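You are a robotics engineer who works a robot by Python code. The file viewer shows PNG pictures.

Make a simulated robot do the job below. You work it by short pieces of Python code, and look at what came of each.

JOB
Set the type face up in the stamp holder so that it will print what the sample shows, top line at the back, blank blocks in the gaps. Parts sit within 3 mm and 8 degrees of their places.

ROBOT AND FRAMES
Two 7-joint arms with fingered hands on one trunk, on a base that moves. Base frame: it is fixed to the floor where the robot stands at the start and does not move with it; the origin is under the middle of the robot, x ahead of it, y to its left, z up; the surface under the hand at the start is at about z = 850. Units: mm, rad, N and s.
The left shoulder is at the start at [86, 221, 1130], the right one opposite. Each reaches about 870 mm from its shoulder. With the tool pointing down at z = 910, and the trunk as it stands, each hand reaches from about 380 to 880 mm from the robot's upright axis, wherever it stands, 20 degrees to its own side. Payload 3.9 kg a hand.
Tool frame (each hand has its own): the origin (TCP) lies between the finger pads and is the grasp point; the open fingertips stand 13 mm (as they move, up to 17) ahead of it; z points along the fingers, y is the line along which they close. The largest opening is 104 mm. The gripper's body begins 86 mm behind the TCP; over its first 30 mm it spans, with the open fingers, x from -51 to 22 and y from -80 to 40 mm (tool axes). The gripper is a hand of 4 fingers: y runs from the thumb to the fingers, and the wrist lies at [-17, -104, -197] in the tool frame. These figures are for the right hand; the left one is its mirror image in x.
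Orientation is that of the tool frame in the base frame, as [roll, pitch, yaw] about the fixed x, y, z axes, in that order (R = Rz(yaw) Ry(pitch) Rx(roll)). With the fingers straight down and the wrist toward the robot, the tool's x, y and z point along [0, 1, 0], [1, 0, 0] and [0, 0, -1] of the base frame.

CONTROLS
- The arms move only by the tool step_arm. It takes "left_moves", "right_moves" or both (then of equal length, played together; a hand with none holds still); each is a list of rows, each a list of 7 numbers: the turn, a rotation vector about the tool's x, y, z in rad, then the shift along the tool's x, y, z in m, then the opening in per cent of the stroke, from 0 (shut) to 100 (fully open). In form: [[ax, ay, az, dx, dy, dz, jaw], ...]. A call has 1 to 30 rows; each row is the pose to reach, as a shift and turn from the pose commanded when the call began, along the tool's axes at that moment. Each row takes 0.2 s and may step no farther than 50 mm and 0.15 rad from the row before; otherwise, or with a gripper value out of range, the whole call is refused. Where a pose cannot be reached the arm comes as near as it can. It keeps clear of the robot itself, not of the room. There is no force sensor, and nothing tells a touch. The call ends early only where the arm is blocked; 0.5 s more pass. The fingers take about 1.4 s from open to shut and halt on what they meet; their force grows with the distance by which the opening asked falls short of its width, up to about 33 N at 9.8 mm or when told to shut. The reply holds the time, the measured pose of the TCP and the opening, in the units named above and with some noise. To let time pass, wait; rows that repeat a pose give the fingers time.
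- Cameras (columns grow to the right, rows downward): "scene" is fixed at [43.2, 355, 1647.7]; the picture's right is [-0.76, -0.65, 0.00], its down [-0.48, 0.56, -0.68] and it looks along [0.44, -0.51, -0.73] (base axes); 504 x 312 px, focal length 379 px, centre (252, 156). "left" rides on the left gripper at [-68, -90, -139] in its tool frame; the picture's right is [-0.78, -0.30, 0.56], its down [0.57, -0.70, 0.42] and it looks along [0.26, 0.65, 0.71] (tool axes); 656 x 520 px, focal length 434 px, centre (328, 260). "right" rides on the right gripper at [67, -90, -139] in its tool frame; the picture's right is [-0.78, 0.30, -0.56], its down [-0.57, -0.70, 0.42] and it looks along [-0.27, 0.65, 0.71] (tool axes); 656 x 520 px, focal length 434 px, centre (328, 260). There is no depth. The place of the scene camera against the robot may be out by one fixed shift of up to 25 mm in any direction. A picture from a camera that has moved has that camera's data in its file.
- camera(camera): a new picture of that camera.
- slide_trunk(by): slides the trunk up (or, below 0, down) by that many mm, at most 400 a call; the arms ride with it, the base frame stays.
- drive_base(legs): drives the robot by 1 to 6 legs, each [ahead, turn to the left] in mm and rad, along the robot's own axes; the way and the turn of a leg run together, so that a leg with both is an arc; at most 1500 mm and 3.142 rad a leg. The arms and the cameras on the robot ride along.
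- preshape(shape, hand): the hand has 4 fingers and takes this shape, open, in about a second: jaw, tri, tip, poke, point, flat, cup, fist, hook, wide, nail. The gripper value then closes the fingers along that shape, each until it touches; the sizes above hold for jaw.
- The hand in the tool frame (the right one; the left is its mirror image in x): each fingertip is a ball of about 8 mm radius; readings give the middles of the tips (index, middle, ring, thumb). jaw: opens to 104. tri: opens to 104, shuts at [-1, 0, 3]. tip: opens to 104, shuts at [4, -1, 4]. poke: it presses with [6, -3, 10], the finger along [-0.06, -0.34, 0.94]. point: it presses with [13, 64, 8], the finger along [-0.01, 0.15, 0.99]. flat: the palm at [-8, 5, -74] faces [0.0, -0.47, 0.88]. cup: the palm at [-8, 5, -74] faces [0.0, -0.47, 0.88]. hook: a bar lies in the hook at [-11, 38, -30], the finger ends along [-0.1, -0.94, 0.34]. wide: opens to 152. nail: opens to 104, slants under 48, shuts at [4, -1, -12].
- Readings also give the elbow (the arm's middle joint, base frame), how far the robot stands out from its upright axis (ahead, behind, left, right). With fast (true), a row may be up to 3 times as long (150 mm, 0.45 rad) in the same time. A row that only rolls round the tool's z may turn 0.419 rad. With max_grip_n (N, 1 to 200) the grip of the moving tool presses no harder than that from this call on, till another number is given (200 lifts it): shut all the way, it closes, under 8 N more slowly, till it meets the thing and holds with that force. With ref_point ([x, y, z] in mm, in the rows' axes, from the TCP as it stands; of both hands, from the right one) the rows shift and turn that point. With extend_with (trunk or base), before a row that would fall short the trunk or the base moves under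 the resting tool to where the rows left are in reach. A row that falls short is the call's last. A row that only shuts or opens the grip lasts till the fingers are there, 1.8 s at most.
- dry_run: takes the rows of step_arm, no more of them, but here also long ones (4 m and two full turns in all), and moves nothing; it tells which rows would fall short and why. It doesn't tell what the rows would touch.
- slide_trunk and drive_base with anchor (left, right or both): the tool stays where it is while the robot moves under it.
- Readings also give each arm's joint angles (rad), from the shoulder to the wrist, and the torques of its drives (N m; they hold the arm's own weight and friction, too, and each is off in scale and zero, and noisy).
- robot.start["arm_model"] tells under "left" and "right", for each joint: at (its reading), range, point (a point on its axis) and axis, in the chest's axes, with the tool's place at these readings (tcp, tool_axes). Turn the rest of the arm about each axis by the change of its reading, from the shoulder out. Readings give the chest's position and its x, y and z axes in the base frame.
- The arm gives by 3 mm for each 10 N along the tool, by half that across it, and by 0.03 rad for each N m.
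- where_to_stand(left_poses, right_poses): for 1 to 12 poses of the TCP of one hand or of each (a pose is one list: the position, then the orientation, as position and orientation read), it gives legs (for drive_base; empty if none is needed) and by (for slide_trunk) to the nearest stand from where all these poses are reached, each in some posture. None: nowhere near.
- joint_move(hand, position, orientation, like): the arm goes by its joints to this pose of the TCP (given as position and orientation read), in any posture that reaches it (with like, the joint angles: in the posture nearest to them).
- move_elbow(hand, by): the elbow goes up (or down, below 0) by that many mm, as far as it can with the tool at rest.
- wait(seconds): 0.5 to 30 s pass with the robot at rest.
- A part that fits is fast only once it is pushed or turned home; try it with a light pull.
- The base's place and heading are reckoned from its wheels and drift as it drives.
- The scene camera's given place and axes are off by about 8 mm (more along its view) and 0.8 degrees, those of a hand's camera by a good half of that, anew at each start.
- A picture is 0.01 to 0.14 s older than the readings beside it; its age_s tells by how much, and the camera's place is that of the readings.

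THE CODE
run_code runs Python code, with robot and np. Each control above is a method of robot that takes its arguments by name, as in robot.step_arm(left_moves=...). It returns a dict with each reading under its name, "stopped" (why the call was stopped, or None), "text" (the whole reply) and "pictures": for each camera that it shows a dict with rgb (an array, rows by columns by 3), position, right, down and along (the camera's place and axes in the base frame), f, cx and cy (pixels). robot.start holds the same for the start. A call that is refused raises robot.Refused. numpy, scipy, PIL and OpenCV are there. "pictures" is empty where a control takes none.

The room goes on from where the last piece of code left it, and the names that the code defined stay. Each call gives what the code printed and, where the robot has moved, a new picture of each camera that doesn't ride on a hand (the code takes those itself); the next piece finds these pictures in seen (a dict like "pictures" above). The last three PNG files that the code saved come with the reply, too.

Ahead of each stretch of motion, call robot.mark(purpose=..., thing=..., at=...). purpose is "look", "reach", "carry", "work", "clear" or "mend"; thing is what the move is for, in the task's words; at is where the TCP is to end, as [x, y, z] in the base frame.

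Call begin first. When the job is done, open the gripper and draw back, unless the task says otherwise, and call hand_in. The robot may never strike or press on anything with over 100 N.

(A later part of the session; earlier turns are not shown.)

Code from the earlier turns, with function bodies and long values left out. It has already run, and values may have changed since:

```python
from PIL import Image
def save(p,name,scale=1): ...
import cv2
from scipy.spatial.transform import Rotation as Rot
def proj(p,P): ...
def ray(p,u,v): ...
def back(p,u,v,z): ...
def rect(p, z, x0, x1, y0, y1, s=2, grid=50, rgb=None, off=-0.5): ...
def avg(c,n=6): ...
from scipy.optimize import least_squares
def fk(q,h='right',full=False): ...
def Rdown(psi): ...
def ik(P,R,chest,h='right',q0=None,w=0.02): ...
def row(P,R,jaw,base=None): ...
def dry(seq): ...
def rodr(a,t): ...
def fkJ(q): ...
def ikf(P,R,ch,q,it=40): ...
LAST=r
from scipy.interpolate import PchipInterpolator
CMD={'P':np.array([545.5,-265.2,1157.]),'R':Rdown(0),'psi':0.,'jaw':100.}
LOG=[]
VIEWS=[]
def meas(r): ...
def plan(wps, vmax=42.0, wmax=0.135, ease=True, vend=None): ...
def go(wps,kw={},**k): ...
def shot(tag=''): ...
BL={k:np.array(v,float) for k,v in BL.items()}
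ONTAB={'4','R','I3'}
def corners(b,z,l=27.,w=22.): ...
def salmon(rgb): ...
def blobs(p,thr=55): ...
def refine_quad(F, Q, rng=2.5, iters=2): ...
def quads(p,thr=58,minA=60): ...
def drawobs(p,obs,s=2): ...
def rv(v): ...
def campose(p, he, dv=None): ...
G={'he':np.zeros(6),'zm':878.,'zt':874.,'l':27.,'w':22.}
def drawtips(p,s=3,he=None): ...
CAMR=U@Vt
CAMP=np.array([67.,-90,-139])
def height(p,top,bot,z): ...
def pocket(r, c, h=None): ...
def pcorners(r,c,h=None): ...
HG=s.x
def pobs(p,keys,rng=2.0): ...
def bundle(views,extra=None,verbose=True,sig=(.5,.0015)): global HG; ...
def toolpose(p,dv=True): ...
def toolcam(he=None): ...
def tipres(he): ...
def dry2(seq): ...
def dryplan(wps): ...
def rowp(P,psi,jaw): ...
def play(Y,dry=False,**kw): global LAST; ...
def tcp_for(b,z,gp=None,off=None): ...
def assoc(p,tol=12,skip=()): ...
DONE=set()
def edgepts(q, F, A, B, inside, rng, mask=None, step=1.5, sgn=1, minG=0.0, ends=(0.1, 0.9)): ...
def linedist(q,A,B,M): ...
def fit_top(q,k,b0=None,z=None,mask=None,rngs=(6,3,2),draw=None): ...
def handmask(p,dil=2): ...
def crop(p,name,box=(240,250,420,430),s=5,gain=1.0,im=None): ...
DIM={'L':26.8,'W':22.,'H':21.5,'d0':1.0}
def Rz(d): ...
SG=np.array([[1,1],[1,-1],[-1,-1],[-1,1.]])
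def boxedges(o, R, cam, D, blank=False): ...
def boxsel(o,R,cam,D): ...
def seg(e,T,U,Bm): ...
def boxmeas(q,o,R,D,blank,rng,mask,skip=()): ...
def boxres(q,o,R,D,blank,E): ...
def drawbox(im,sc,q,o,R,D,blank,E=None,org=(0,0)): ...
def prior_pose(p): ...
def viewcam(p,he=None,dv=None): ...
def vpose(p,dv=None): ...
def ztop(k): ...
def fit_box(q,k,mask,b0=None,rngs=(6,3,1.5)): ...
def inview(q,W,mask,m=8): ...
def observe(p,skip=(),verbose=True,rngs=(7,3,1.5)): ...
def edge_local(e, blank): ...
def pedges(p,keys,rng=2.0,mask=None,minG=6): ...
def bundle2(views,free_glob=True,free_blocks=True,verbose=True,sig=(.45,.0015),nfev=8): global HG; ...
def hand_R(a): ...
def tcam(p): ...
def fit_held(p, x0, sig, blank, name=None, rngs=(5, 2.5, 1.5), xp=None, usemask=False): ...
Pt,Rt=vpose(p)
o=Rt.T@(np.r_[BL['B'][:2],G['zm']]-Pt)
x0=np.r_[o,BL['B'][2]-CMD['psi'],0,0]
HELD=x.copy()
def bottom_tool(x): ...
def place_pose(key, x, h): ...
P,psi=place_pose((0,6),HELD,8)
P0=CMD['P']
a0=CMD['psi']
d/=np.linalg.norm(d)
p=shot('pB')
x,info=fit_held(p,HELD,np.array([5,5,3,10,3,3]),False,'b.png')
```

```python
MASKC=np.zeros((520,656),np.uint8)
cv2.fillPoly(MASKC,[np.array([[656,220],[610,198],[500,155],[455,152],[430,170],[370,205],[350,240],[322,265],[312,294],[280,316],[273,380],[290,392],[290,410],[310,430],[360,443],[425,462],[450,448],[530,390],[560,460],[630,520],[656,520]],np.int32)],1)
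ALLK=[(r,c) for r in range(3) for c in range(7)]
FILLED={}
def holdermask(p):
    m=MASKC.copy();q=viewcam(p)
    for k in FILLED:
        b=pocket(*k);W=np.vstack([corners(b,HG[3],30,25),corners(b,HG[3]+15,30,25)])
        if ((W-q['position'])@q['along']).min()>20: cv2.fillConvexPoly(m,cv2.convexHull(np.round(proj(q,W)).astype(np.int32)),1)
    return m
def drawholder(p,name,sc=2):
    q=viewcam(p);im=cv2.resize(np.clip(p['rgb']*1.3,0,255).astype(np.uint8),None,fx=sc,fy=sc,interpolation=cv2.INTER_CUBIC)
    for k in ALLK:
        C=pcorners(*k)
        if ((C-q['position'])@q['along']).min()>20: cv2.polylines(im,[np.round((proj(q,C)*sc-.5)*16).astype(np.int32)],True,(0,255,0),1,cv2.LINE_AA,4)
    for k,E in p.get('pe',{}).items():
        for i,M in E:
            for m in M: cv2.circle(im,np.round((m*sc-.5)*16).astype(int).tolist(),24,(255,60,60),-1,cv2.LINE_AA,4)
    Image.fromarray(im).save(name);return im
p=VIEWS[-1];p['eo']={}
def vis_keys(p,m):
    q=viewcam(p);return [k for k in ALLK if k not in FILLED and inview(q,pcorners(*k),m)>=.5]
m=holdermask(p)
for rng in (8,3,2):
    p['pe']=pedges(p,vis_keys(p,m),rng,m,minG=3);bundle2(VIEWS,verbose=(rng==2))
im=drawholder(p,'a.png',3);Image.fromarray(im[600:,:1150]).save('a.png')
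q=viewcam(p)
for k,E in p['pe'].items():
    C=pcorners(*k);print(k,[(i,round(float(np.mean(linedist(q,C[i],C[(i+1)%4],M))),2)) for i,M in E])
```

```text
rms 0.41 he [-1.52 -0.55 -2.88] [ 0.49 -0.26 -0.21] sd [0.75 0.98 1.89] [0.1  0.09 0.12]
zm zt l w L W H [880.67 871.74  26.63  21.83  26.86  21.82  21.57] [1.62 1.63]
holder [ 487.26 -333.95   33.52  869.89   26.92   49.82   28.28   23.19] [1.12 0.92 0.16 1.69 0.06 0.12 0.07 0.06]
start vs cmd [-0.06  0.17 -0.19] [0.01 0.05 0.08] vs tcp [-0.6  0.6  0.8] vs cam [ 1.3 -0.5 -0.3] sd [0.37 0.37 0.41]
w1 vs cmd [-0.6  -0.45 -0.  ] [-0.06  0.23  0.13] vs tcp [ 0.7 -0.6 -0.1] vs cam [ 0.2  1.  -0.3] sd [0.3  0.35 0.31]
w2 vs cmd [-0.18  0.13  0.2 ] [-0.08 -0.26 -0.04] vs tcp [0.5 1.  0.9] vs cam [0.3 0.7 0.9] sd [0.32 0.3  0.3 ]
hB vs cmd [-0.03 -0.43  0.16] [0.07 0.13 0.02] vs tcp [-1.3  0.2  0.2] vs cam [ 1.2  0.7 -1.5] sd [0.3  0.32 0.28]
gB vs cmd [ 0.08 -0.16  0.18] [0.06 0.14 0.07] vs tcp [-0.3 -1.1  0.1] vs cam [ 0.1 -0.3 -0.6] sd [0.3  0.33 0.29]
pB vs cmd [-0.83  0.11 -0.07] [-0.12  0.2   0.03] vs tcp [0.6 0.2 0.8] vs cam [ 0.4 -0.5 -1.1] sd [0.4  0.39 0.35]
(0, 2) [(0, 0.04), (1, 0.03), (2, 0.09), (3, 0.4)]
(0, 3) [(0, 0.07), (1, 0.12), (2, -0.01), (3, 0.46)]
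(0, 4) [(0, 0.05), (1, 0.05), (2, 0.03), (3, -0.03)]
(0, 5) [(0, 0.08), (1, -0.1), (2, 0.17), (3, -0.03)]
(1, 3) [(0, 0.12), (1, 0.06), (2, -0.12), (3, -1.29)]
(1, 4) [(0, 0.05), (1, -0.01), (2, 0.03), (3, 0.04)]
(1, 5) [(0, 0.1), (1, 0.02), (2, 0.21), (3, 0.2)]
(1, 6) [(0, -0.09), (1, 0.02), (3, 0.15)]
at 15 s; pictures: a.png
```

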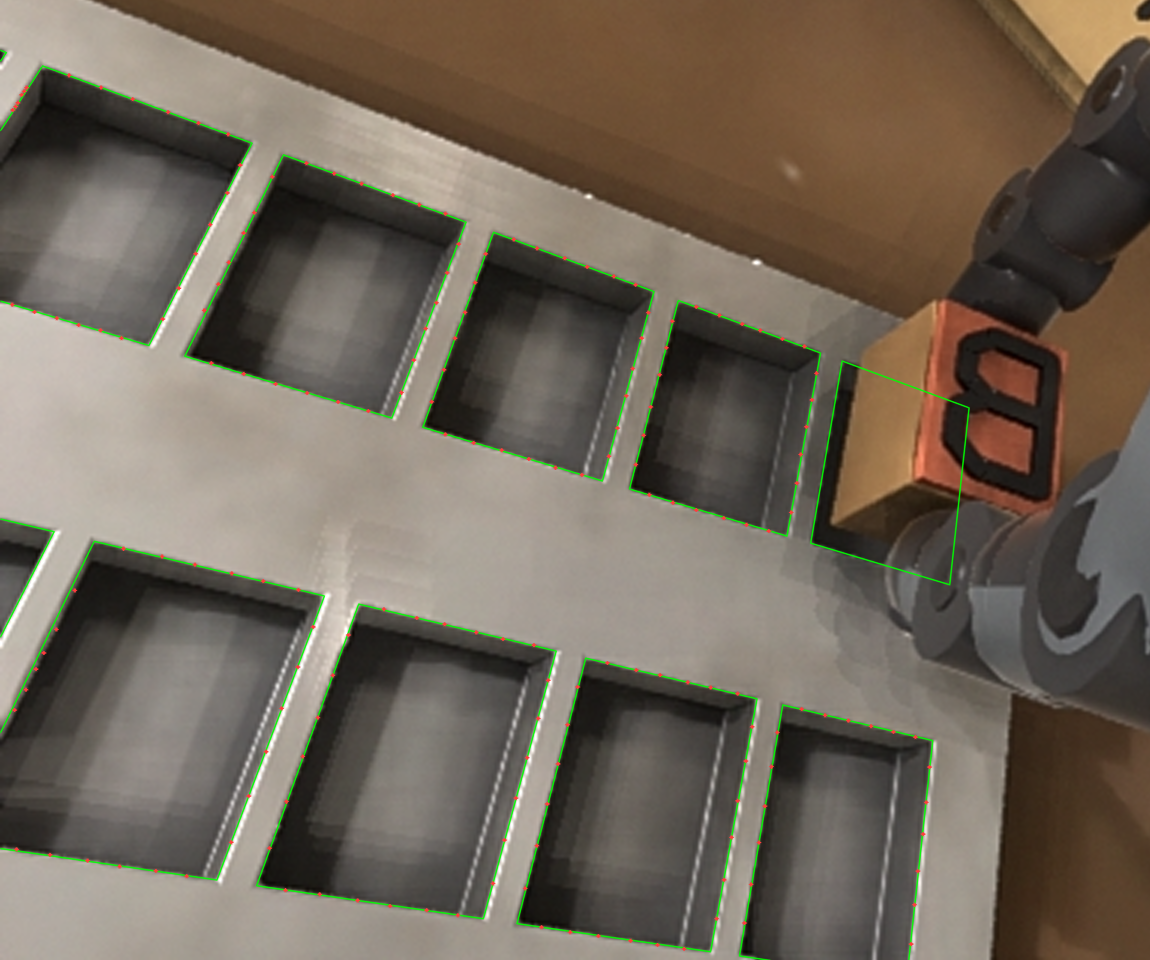

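```python
def offset(p,key,x,verbose=True):
    Pt,Rt=vpose(p);B=Pt+Rt@bottom_tool(x);Rb=Rt@hand_R(x[3:]);pk=pocket(*key)
    dyaw=(pk[2]-np.degrees(np.arctan2(Rb[1,0],Rb[0,0]))+90)%180-90
    e=np.r_[pk[:2],HG[3]]-B;loc=Rz(pk[2]).T@e;tilt=np.degrees((Rz(pk[2]).T@Rb[:,2])[:2])
    if verbose: print('to pocket: back %.2f left %.2f, foot over rim %.2f, yaw %.2f, lean'%(loc[0],loc[1],-e[2],dyaw),tilt.round(1))
    return e,dyaw
def corrected(p,key,x,h):
    e,dy=offset(p,key,x,False);bt=bottom_tool(x);psi=CMD['psi']+dy
    return CMD['P']+CMD['R']@bt+e+[0,0,h]-Rdown(psi)@bt,psi
p=VIEWS[-1]
x,info=fit_held(p,x,np.array([5,5,.3,10,3,3]),False,xp=np.r_[x[:2],-4.8,x[3],0,0]);print(x.round(2),info);HELD=x
offset(p,(0,6),x)
P,psi=corrected(p,(0,6),x,2.0)
r=play(np.array([np.r_[P+[0,0,2],psi,0],np.r_[P,psi,0]]))
p=shot('pB2');p['eo']={};m=holdermask(p)
for rng in (4,2):
    p['pe']=pedges(p,vis_keys(p,m),rng,m,minG=3);bundle2([p],free_glob=False,verbose=(rng==2))
x,info=fit_held(p,HELD,np.array([5,5,.3,10,3,3]),False,'b.png');print(x.round(2),info)
offset(p,(0,6),x);crop(p,'a.png',gain=1.5)
```

```text
[ 5.73  0.71 -4.76 12.86 -0.37  2.03] [('t0', 24, 0.1), ('t2', 16, -0.0), ('t3', 32, -0.0), ('b2', 8, -0.1), ('b3', 31, 0.1), ('v0', 16, 0.5)]
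to pocket: back 0.55 left -1.26, foot over rim 7.33, yaw 1.97, lean [2.3 0.3]
t 15.5 rows 2 cmd [ 576.2 -378.9  888.8] 20.6 dev [-0.8  0.3 -1.7] [ 0.08  0.13 -0.06] gap 22.9 tips [7.6, 18.1, 3.6] [0.4, -18.8, 2.2] stop None
pB2 vs cmd [-0.44  0.32 -0.05] [0.05 0.12 0.07] vs tcp [0.4 0.  1.6] vs cam [ 0.3 -0.5 -0.8] sd [0.05 0.04 0.11]
[ 5.71  0.71 -4.72 12.75 -0.4   2.09] [('t0', 22, 0.1), ('t2', 16, -0.0), ('t3', 32, -0.0), ('b2', 9, -0.2), ('b3', 31, 0.1), ('v0', 16, 0.4)]
to pocket: back -0.47 left 0.04, foot over rim 1.99, yaw 0.07, lean [2.2 0.3]
at 16 s; pictures: scene, b.png, a.png
```

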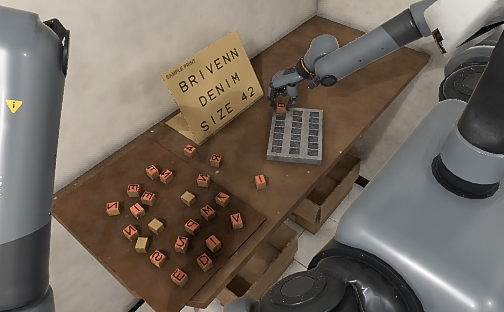

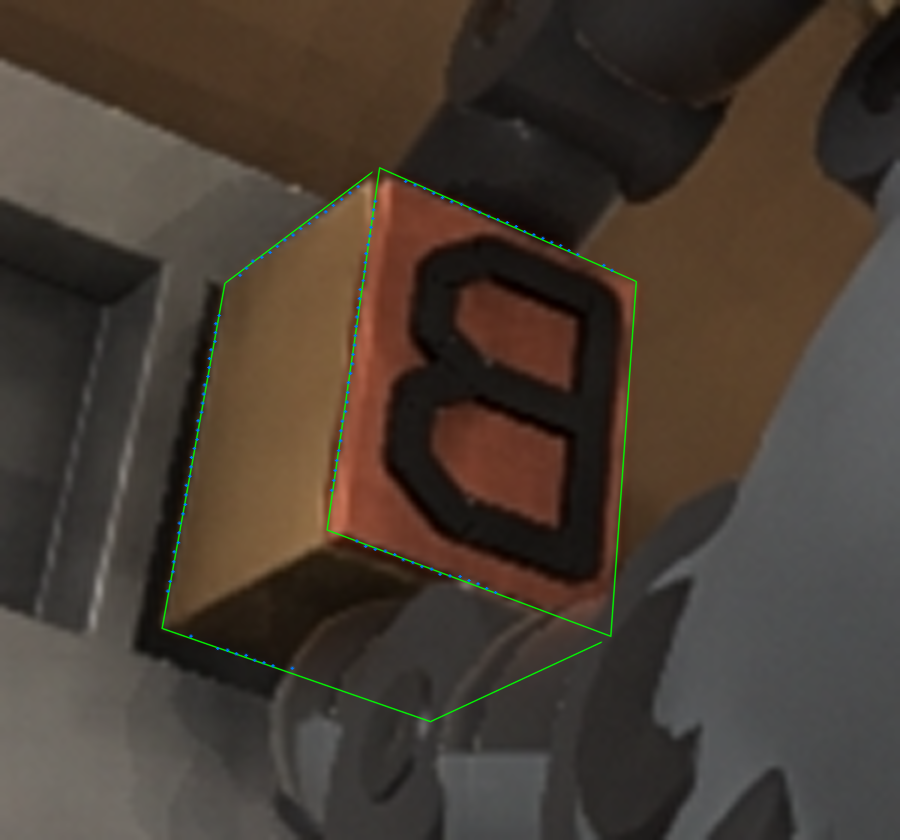

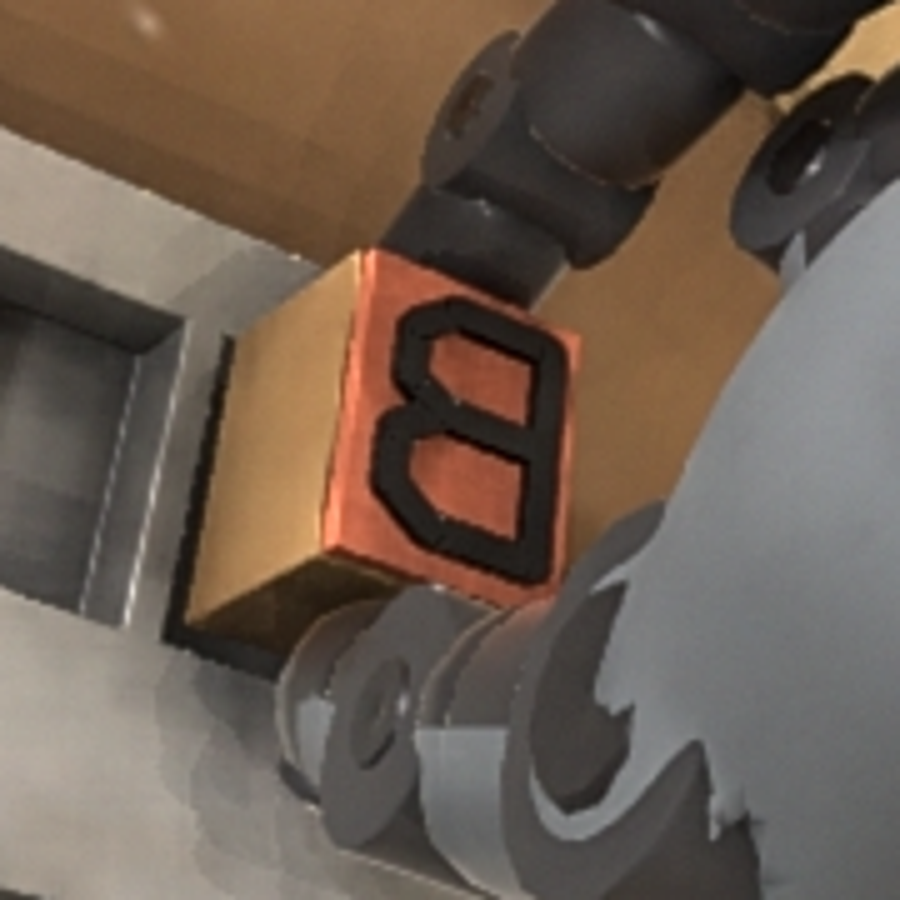

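```python
HELD=x;P,psi=corrected(p,(0,6),x,-4.2)
r=play(np.array([np.r_[P+[0,0,5],psi,0],np.r_[P+[0,0,2.5],psi,0],np.r_[P,psi,0]]))
def locate(p,rngs=(4,2),verbose=True):
    p['eo']={};m=holdermask(p)
    for rng in rngs:
        p['pe']=pedges(p,vis_keys(p,m),rng,m,minG=3);bundle2([p],free_glob=False,verbose=(verbose and rng==rngs[-1]))
p=shot('iB');locate(p)
x,info=fit_held(p,HELD,np.array([5,5,.3,10,3,3]),False,'b.png');print(x.round(2),info)
offset(p,(0,6),x);crop(p,'a.png',gain=1.5)
```

```text
t 16.4 rows 3 cmd [ 575.8 -379.1  882.6] 20.7 dev [-0.2 -0.9  1.2] [-0.03  0.09 -0.01] gap 22.9 tips [7.6, 18.1, 3.6] [0.4, -18.8, 2.2] stop None
iB vs cmd [-0.36 -0.05  1.96] [-0.02  0.08  0.06] vs tcp [-0.2  0.8  0.7] vs cam [0.8 0.5 0.1] sd [0.05 0.04 0.11]
[ 5.72  0.75 -4.69 12.36  0.22  2.19] [('t0', 21, 0.2), ('t2', 16, -0.0), ('t3', 32, -0.0), ('b2', 13, -0.2), ('b3', 31, 0.1), ('v0', 15, 0.6)]
to pocket: back 0.14 left 0.13, foot over rim -2.23, yaw 0.39, lean [ 2.3 -0.3]
at 16 s; pictures: scene, b.png, a.png
```

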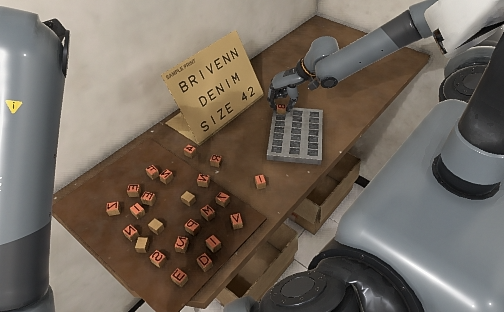

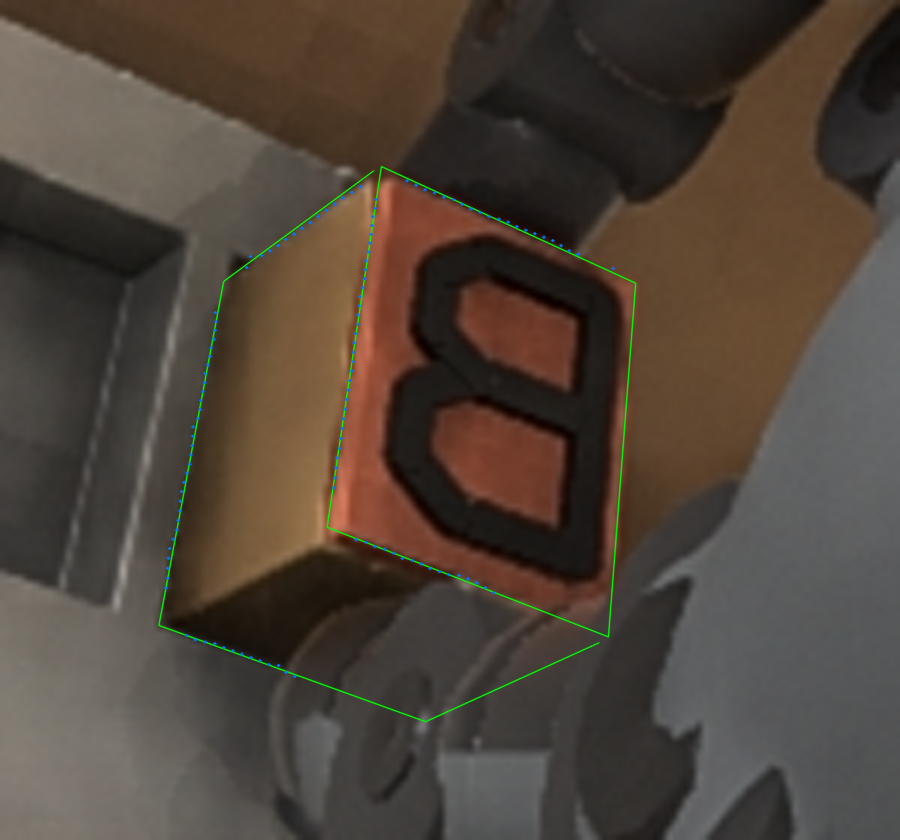

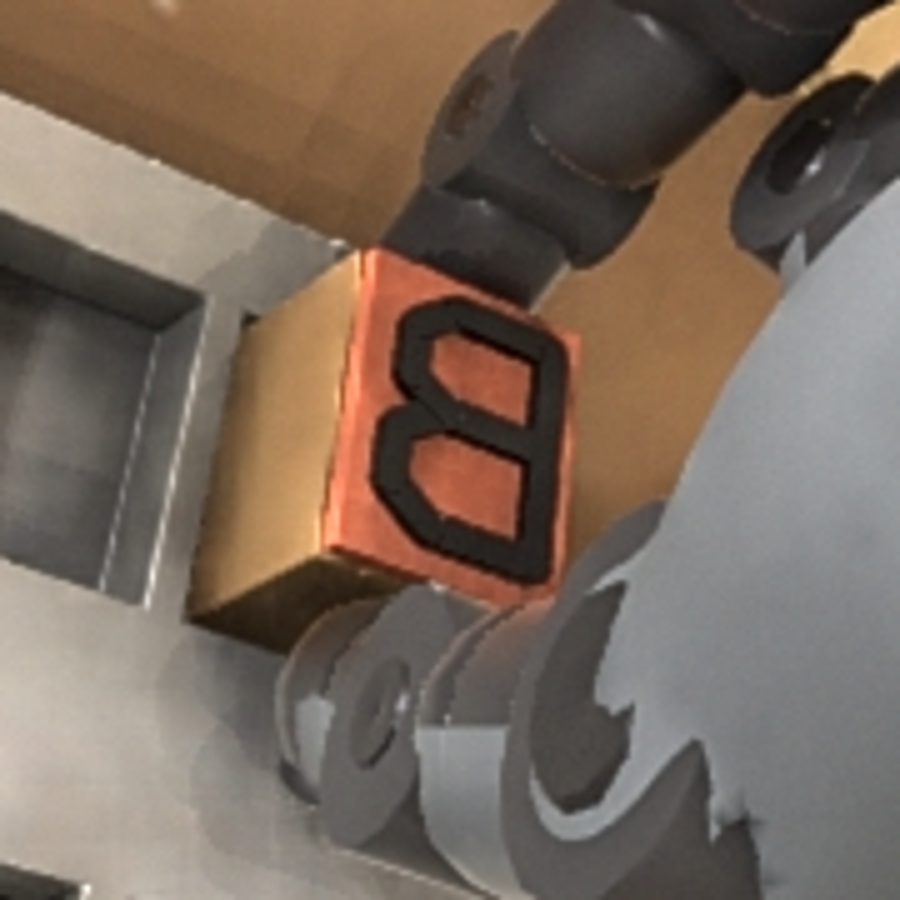

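```python
for L in LOG[-3:]: print(L[4]['right_joint torques'],L[4]['right_joint angles'],L[4]['chest position'])
p=shot('iB2');print(p['age_s'],VIEWS[-2]['age_s']);locate(p)
x,info=fit_held(p,HELD,np.array([5,5,.3,10,3,3]),False);print(x.round(2),info);offset(p,(0,6),x)
q=np.array(LOG[-1][4]['right_joint angles']);T,Rt,J,Pp=fkJ(q)
dt=np.array(LOG[-1][4]['right_joint torques'])-np.array(LOG[-2][4]['right_joint torques'])
print('force est',np.linalg.lstsq((J[:3]*0.3).T,-dt,rcond=None)[0].round(1),(J[2]*.3).round(2))
```

```text
[12.79, 3.98, 6.12, -0.07, -0.57, 0.82, 0.19] [1.299, 1.564, -1.901, 1.855, 1.175, -0.255, 0.557] [0.2, -0.1, 1235.9]
[12.58, 4.48, 6.52, -0.44, -0.56, 0.85, 0.22] [1.321, 1.545, -1.927, 1.833, 1.274, -0.232, 0.445] [0.6, 0.1, 1235.9]
[11.05, 3.77, 4.99, -0.01, -0.45, 0.58, 0.21] [1.306, 1.538, -1.923, 1.824, 1.255, -0.223, 0.457] [0.0, 0.4, 1236.0]
0.033 0.033
iB2 vs cmd [-0.36 -0.05  1.96] [-0.02  0.08  0.07] vs tcp [-0.2  0.8  0.7] vs cam [0.8 0.5 0.1] sd [0.05 0.04 0.11]
[ 5.72  0.73 -4.7  12.48  0.2   2.1 ] [('t0', 21, 0.2), ('t2', 16, 0.0), ('t3', 32, -0.0), ('b2', 12, -0.1), ('b3', 31, 0.1), ('v0', 15, 0.6)]
to pocket: back 0.12 left 0.13, foot over rim -2.22, yaw 0.26, lean [ 2.2 -0.2]
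force est [ 0.3 -0.2  3.2] [ 0.48  0.18  0.4  -0.07 -0.04  0.1   0.01]
at 16 s; pictures: none, as the robot has not moved
```

```python
robot.mark(purpose='clear',thing='type block B',at=[float(v) for v in CMD['P']+[0,0,24]])
P=CMD['P'].copy();psi=CMD['psi']
r=play(np.array([np.r_[P,psi,33],np.r_[P+[0,0,3],psi,33],np.r_[P+[0,0,12],psi,34],np.r_[P+[0,0,24],psi,38]]))
FILLED[(0,6)]='B';DONE.add('B')
p=shot('rB');locate(p)
def fit_placed(p,key,name=None,mask=None):
    q=viewcam(p);bl=FILLED[key][0]=='b';pk=pocket(*key);x=np.r_[pk[:2],HG[3]+13,pk[2]];x0=x.copy()
    m=np.zeros((520,656),np.uint8) if mask is None else mask
    for rng in (5,2.5,1.5):
        E=boxmeas(q,x[:3],Rz(x[3]),DIM,bl,rng,m,skip=[('b',i) for i in range(4)]+[('v',i) for i in range(4)]+([] if bl else [('t',1)]))
        x=least_squares(lambda y:np.concatenate(boxres(q,y[:3],Rz(y[3]),DIM,bl,E)+[(y-x0)/[.4,.4,10,3]]),x,loss='cauchy',f_scale=max(.4,rng/3)).x
    print(FILLED[key],'face over rim %.1f'%(x[2]-HG[3]),'off',(Rz(pk[2])[:2,:2].T@(x[:2]-pk[:2])).round(1),'yaw %.1f'%(x[3]-pk[2]),[len(M) for e,M in E])
    return x
fit_placed(p,(0,6));crop(p,'a.png',box=(200,240,420,450),gain=1.5)
```

```text
t 18.5 rows 4 cmd [ 575.8 -379.1  906.6] 20.7 dev [-0.  -0.1 -0.4] [-0.03  0.09 -0.13] gap 40.2 tips [9.5, 27.7, 3.0] [-0.1, -29.2, 3.4] stop None
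rB vs cmd [-0.56 -0.33  0.94] [0.   0.07 0.05] vs tcp [-0.6 -0.3  1.3] vs cam [-0.1  0.2  0.6] sd [0.07 0.06 0.12]
B face over rim 13.8 off [ 0.9 -0.3] yaw -0.6 [22, 24, 30]
at 19 s; pictures: scene, a.png
```

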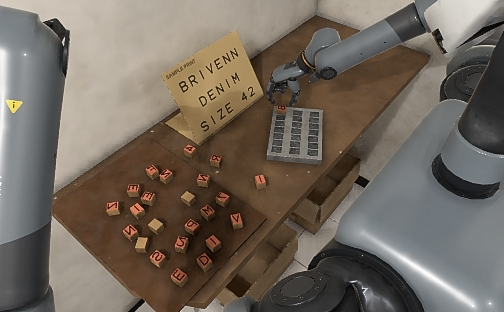

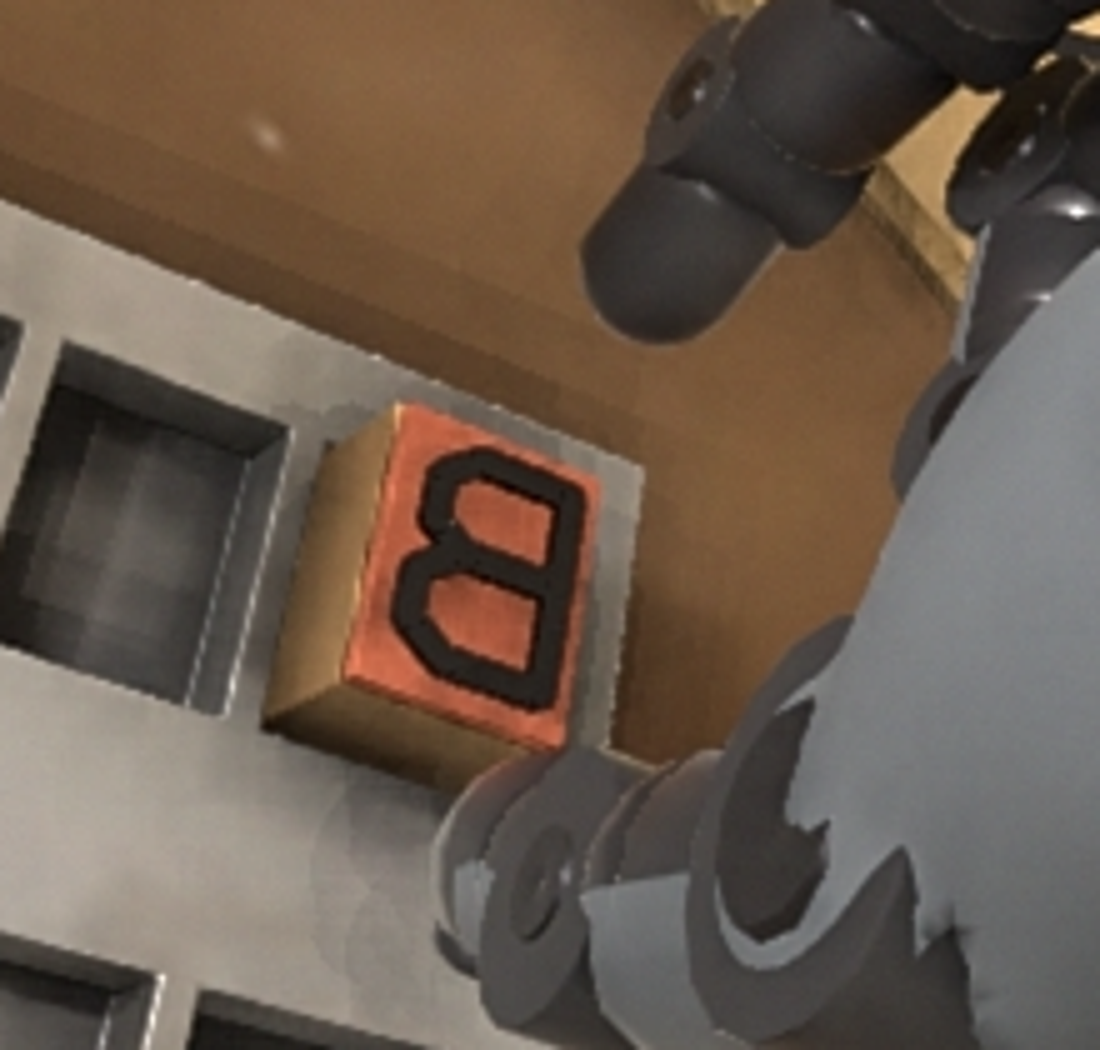

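```python
GP=np.array([4.8,0.0]);OFF=12.5;ZG=-1.2   # where the printing face is to lie in the tool frame
NAME=lambda k:'blank block' if k[0]=='b' else 'type block '+(k[0])
def boxdist(pt,b):
    d=np.abs(Rz(b[2])[:2,:2].T@(pt-b[:2]))-[13.5,11];return np.linalg.norm(np.maximum(d,0))+min(d.max(),0)
def clearance(k,half,b=None):
    b=BL[k] if b is None else b;u=Rz(b[2])[:2,0];out=[]
    for s in (1,-1):
        ds={j:boxdist(b[:2]+s*half*u,BL[j]) for j in BL if j!=k and j not in DONE};j=min(ds,key=ds.get);out.append((j,round(ds[j],1)))
    return out
def zg(k): return ztop(k)+ZG-(1.0 if k[0]=='b' else 0)
def travel(P,psi,jaw,zc=918,via=None,hover=0,rise=0):
    # flowing path: (rise), over the blocks at zc, then down onto P
    P0=CMD['P'];a0=CMD['psi'];d=(P-P0)*[1,1,0];L=np.linalg.norm(d);d/=L;w=[];s=min(55,L/3);da=(psi-a0)*s/L*.8
    if rise: w.append((P0+[0,0,rise],a0,CMD['jaw']))
    w.append((np.r_[(P0+d*s)[:2],zc],a0+da,jaw))
    if via: w+=via
    w.append((np.r_[(P-d*s)[:2],zc],psi-da,jaw))
    if hover: w.append((P+[0,0,hover],psi,jaw))
    w.append((P,psi,jaw));return w
def check(Y):
    d=play(Y,dry=True)
    if d!='every row is in reach': print('DRY:',d);raise RuntimeError('not in reach')
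def after_grasp(k,name='b.png'):
    global HELD
    p=shot('g'+k);observe(p,skip=[k],verbose=False,rngs=(4,1.5))
    if len(p['eo'])>=2: bundle2([p],free_glob=False,free_blocks=False)
    Pt,Rt=vpose(p);o=Rt.T@(np.r_[BL[k][:2],ztop(k)]-Pt);x0=np.r_[5.,0.3,o[2]-.3,13,0,1]
    x,info=fit_held(p,x0,np.array([5,5,.3,10,3,3]),k[0]=='b',name,rngs=(7,4,2.5,1.5));print('held',k,x.round(2),'was',o.round(1),info)
    HELD=x;return p
def grab(k,jaw=42,zc=918,via=None):
    P,psi=tcp_for(BL[k],zg(k));print('clearance',clearance(k,8.5+jaw/2))
    robot.mark(purpose='reach',thing=NAME(k),at=[float(v) for v in P])
    Y=plan(travel(P,psi,jaw,zc,via,hover=24));check(Y)
    play(np.vstack([Y,np.r_[P,psi,0]]),max_grip_n=10)
    return after_grasp(k)
p=grab('R');save(p,'a.png',2)
```

```text
clearance [('4', np.float64(41.6)), ('N3', np.float64(70.6))]
t 22.6 rows 11 cmd [ 587.7 -108.7  870.5] 9.4 dev [0.2 1.1 0.5] [-0.22 -0.07  0.11] gap 23.0 tips [8.3, 15.7, 4.5] [-1.6, -21.2, 1.4] stop None
gR vs cmd [-0.26  0.07  0.12] [-0.21 -0.07  0.26] vs tcp [-0.5 -1.  -0.3] vs cam [ 0.8 -0.1  0.7] sd [0.2  0.16 0.2 ]
held R [ 3.75 -1.13 -1.54 15.04 -0.35  1.47] was [ 4.7  0.3 -1.1] [('t0', 24, 0.3), ('t2', 3, 0.0), ('t3', 33, -0.0), ('b2', 11, 0.1), ('b3', 31, 0.1), ('v0', 15, 0.3)]
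at 23 s; pictures: scene, b.png, a.png
```

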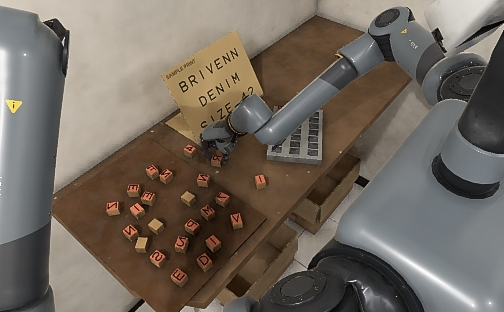

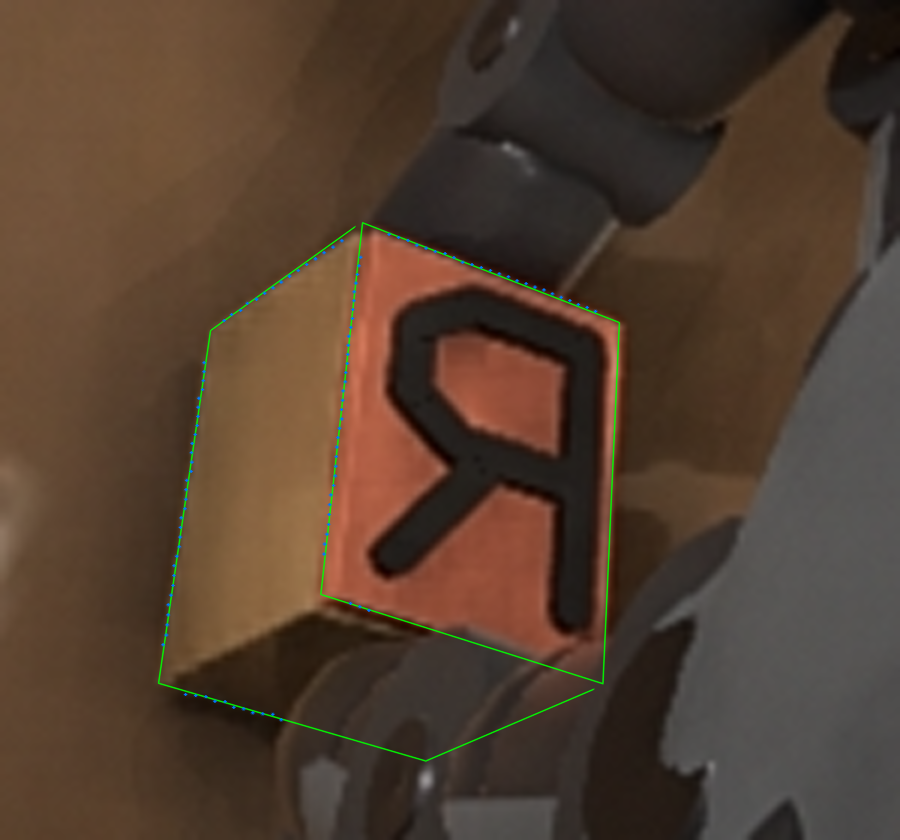

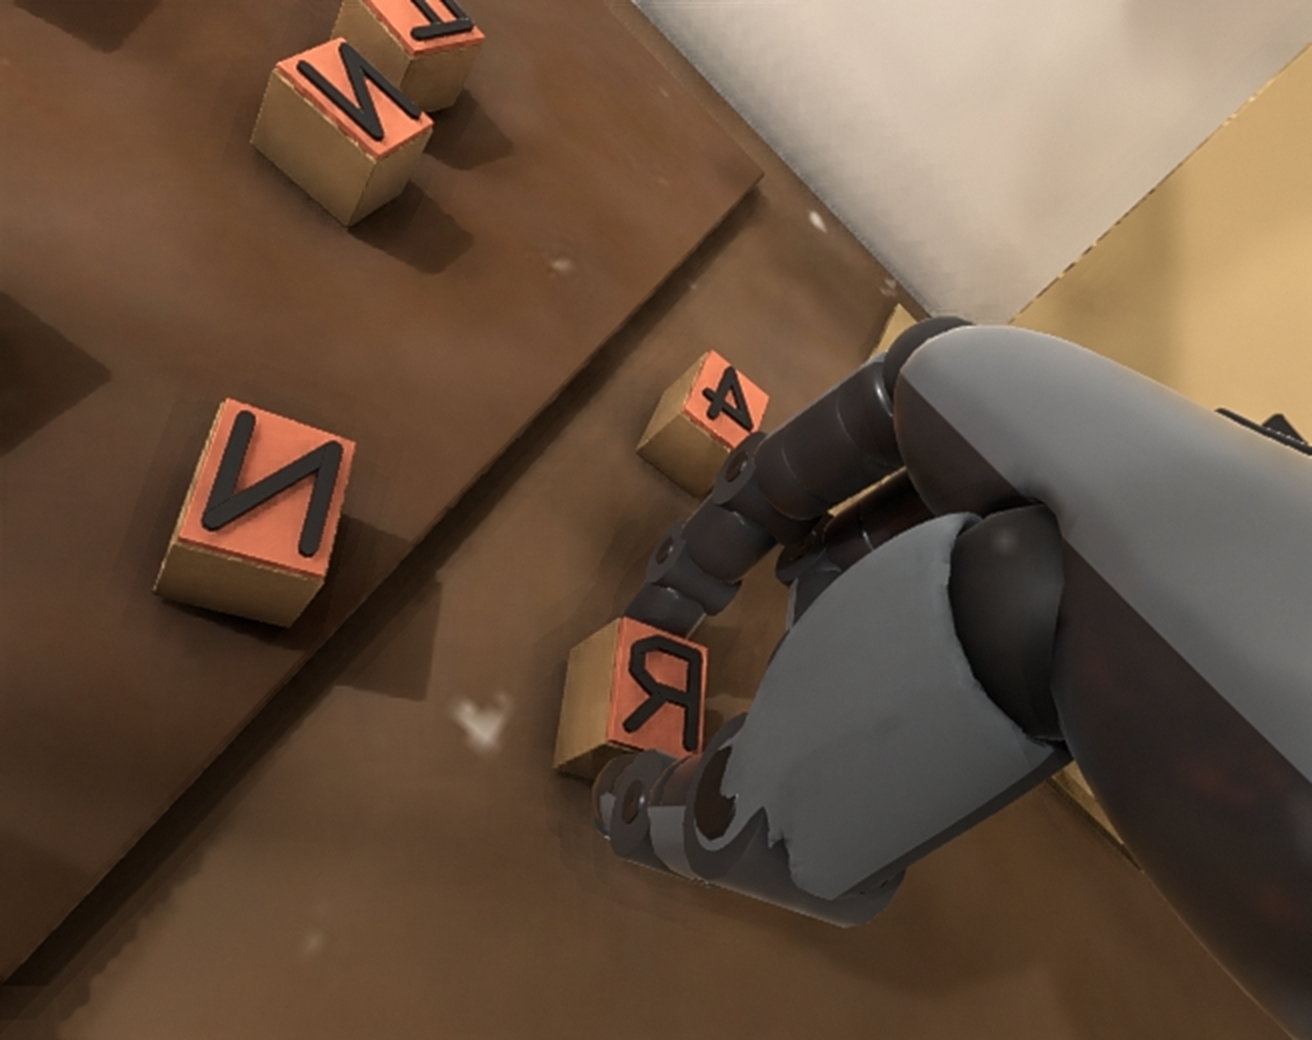

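```python
CMD['tilt']=np.zeros(2)
def Rcmd(psi,t): return Rdown(psi)@rv(np.radians([t[0],t[1],0]))
def plan(wps,vmax=42.,wmax=0.135,ease=True,vend=None):
    X=np.array([np.r_[CMD['P'],CMD['psi'],CMD['jaw'],CMD['tilt']]]+[np.r_[w[0],w[1],w[2],w[3] if len(w)>3 else [0,0]] for w in wps],float)
    def cost(X): return np.maximum(np.linalg.norm(np.diff(X[:,:3],axis=0),axis=1),np.linalg.norm(np.radians(np.diff(X[:,[3,5,6]],axis=0)),axis=1)*vmax/wmax)
    s=np.r_[0,np.cumsum(np.maximum(cost(X),1e-3))]
    f=PchipInterpolator(s,X) if len(s)>2 else (lambda u:X[0]+np.outer(u/s[-1],X[1]-X[0]))
    u=np.linspace(0,s[-1],600);c=np.r_[0,np.cumsum(cost(f(u))+1e-9)];L=c[-1];cm=(c[1:]+c[:-1])/2
    v=np.full_like(cm,vmax)
    if ease: v=np.minimum(vmax,np.minimum(np.sqrt(9**2+2*12*cm),np.sqrt((vend or 5)**2+2*9*(L-cm))))
    t=np.r_[0,np.cumsum(np.diff(c)/v)];n=max(1,int(np.ceil(t[-1])))
    return f(np.interp(np.arange(1,n+1)/n*t[-1],t,u))
def play(Y,dry=False,**kw):
    global LAST
    rows=[]
    for y in Y:
        assert abs(y[3]-CMD['psi'])<176
        rows.append(row(y[:3],Rcmd(y[3],y[5:7]),float(np.clip(y[4],0,100))))
    if dry: return robot.dry_run(right_moves=rows)['text'].split('\nright fingertips')[0]
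    r=robot.step_arm(right_moves=rows,**kw);LAST=r
    y=Y[-1];CMD.update(P=np.array(y[:3],float),psi=float(y[3]),R=Rcmd(y[3],y[5:7]),jaw=float(y[4]),tilt=np.array(y[5:7]))
    P,R=meas(r);LOG.append((CMD['P'].copy(),CMD['psi'],P,R,r))
    print('t',r['time'],'rows',len(rows),'cmd',CMD['P'].round(1),round(CMD['psi'],1),CMD['tilt'].round(1),'dev',(P-CMD['P']).round(1),'gap',r['right_finger_gap'],'tips',r['right_fingertips'][0],r['right_fingertips'][3],'chest',r['chest position'][2])
    if r['stopped'] or 'short' in r['text']: print(r['text']);raise RuntimeError('stopped')
    return r
def grab(k,jaw=42,zc=918,via=None,pre=None):
    P,psi=tcp_for(BL[k],zg(k));print('clearance',[(a,float(b)) for a,b in clearance(k,8.5+jaw/2)])
    robot.mark(purpose='reach',thing=NAME(k),at=[float(v) for v in P])
    Y=plan(travel(P,psi,jaw,zc,via,hover=24));check(Y)
    play(np.vstack([Y,np.r_[P,psi,0,0,0]]),max_grip_n=10)
    return after_grasp(k)
def sight(k,key,tag,zs=.3,rngs=(6,3,1.5),name='b.png',skipb=False):
    global HELD
    p=shot(tag+k);locate(p,(5,2))
    x,info=fit_held(p,HELD,np.array([5,5,zs,10,6,6]),k[0]=='b',name,rngs=rngs);print('held',x.round(2),'change',(x-HELD).round(1),info)
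    p['x']=x;offset(p,key,x);return p,x
def carry(k,key,h=4.,zc=922,via=None):
    global HELD
    P,psi=place_pose(key,HELD,h)
    robot.mark(purpose='carry',thing=NAME(k),at=[float(v) for v in P-[0,0,h+5]])
    Y=plan(travel(P,psi,0,zc,via,hover=15,rise=max(26,909-CMD['P'][2]) if k in ONTAB else 26));check(Y);play(Y)
    p,x=sight(k,key,'p');HELD=x;return p
p=carry('R',(0,5),h=5);crop(p,'a.png',gain=1.5)
```

```text
t 25.3 rows 11 cmd [ 561.2 -354.1  894.9] 18.5 [0. 0.] dev [0.3 0.4 0.7] gap 23.0 tips [8.3, 15.7, 4.5] [-0.2, -20.7, 3.1] chest 1233.0
pR vs cmd [-0.64  0.74  1.16] [-0.19  0.12 -0.  ] vs tcp [-1.   0.3  0.5] vs cam [-0.1 -0.1 -0.4] sd [0.05 0.04 0.1 ]
held [ 4.33 -1.25 -1.59 12.99  0.    1.25] change [ 0.6 -0.1 -0.1 -2.1  0.4 -0.2] [('t0', 24, 0.3), ('t2', 5, 0.0), ('t3', 33, -0.0), ('b2', 11, 0.1), ('b3', 31, 0.1), ('v0', 15, 0.4)]
to pocket: back 0.09 left -1.69, foot over rim 6.21, yaw 2.05, lean [1.5 0. ]
at 25 s; pictures: scene, b.png, a.png
```

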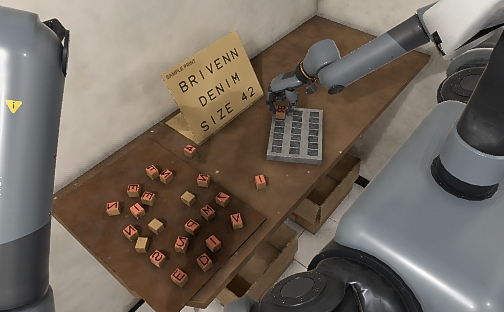

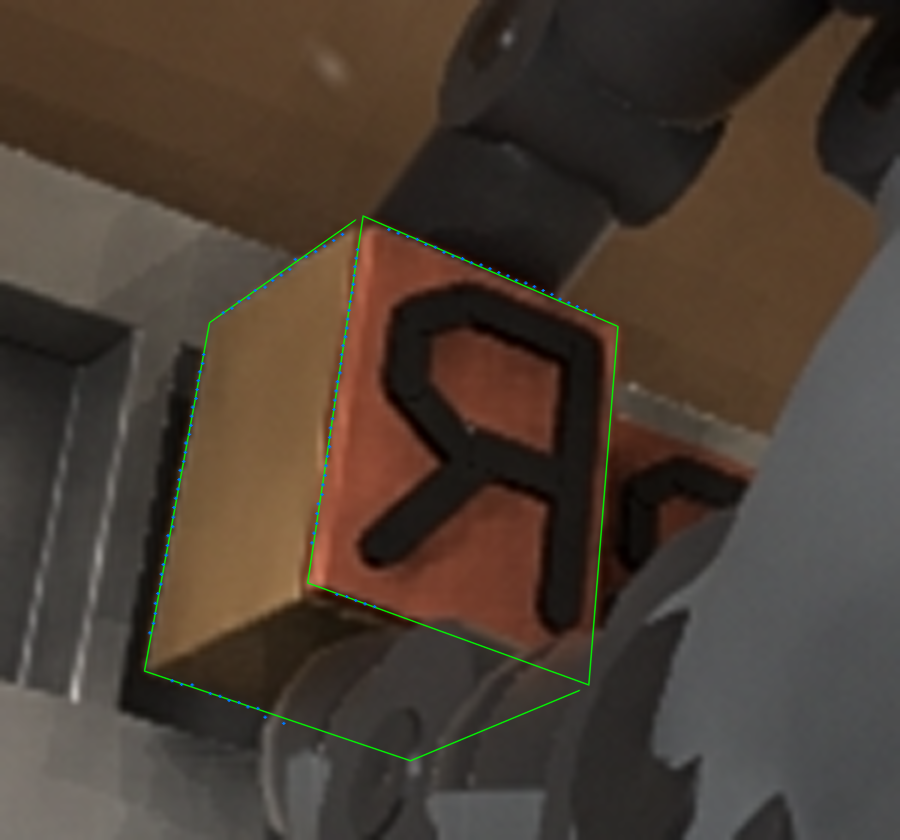

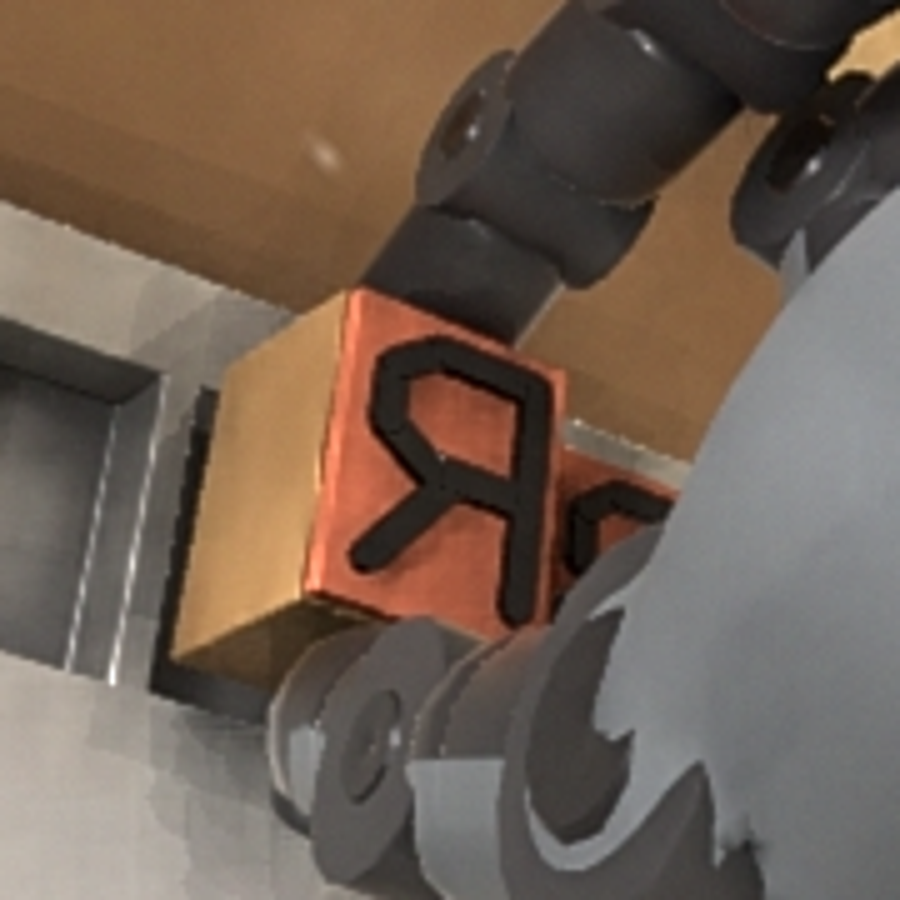

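```python
def corrected(p,key,x,h):
    e,dy=offset(p,key,x,False);bt=bottom_tool(x);psi=CMD['psi']+dy
    return CMD['P']+CMD['R']@bt+e+[0,0,h]-Rcmd(psi,CMD['tilt'])@bt,psi
def st(P,psi,jaw): return np.r_[P,psi,jaw,CMD['tilt']]
def align(k,key,p,h=1.5):
    global HELD
    P,psi=corrected(p,key,HELD,h);dz=CMD['P'][2]-P[2]
    play(np.array([st(P+[0,0,max(dz,0)*.4],psi,0),st(P,psi,0)]))
    p,x=sight(k,key,'a',rngs=(3,1.5));HELD=x;return p
def insert(k,key,p,depth=4.5):
    P,psi=corrected(p,key,HELD,-depth)
    play(np.array([st(P+[0,0,depth+1],psi,0),st(P+[0,0,depth*.45],psi,0),st(P,psi,0)]))
    p=shot('i'+k);locate(p,(5,2))
    q=tcam(p);E=boxmeas(q,HELD[:3],hand_R(HELD[3:]),DIM,k[0]=='b',4,None,skip=[('t',1),('t',2),('b',2),('b',3)])
    mv=[round(float(np.median(r)),1) for r in boxres(q,HELD[:3],hand_R(HELD[3:]),DIM,k[0]=='b',E) if len(r)>3]
    e,dy=offset(p,key,HELD);print('edge shifts in hand (px)',mv)
    p['ok']=bool(e[2]>2.5 and len(mv)>=2 and max(np.abs(mv))<1.3);print('IN' if p['ok'] else 'NOT SURE')
    return p
p=align('R',(0,5),p)
e,dy=offset(p,(0,5),HELD,False)
if np.linalg.norm(e[:2])<.9: p=insert('R',(0,5),p)
crop(p,'a.png',gain=1.5)
```

```text
t 26.1 rows 2 cmd [ 562.3 -355.4  890.2] 20.5 [0. 0.] dev [ 0.1  0.8 -2. ] gap 23.0 tips [8.3, 15.7, 4.5] [-0.2, -20.7, 3.1] chest 1233.0
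aR vs cmd [-0.37  0.33  0.01] [-0.08  0.11 -0.04] vs tcp [-0.5 -0.4  2. ] vs cam [0.4 0.2 0.2] sd [0.05 0.04 0.09]
held [ 5.77 -3.61 -5.37 12.31 -0.65  3.03] change [ 1.4 -2.4 -3.8 -0.7 -0.7  1.8] [('t0', 25, 0.1), ('t2', 5, -0.2), ('t3', 33, 0.0), ('b2', 12, 0.1), ('b3', 31, -0.0), ('v0', 16, -0.1)]
to pocket: back 2.61 left -1.23, foot over rim 4.16, yaw 0.73, lean [3.2 0.6]
at 26 s; pictures: scene, b.png, a.png
```

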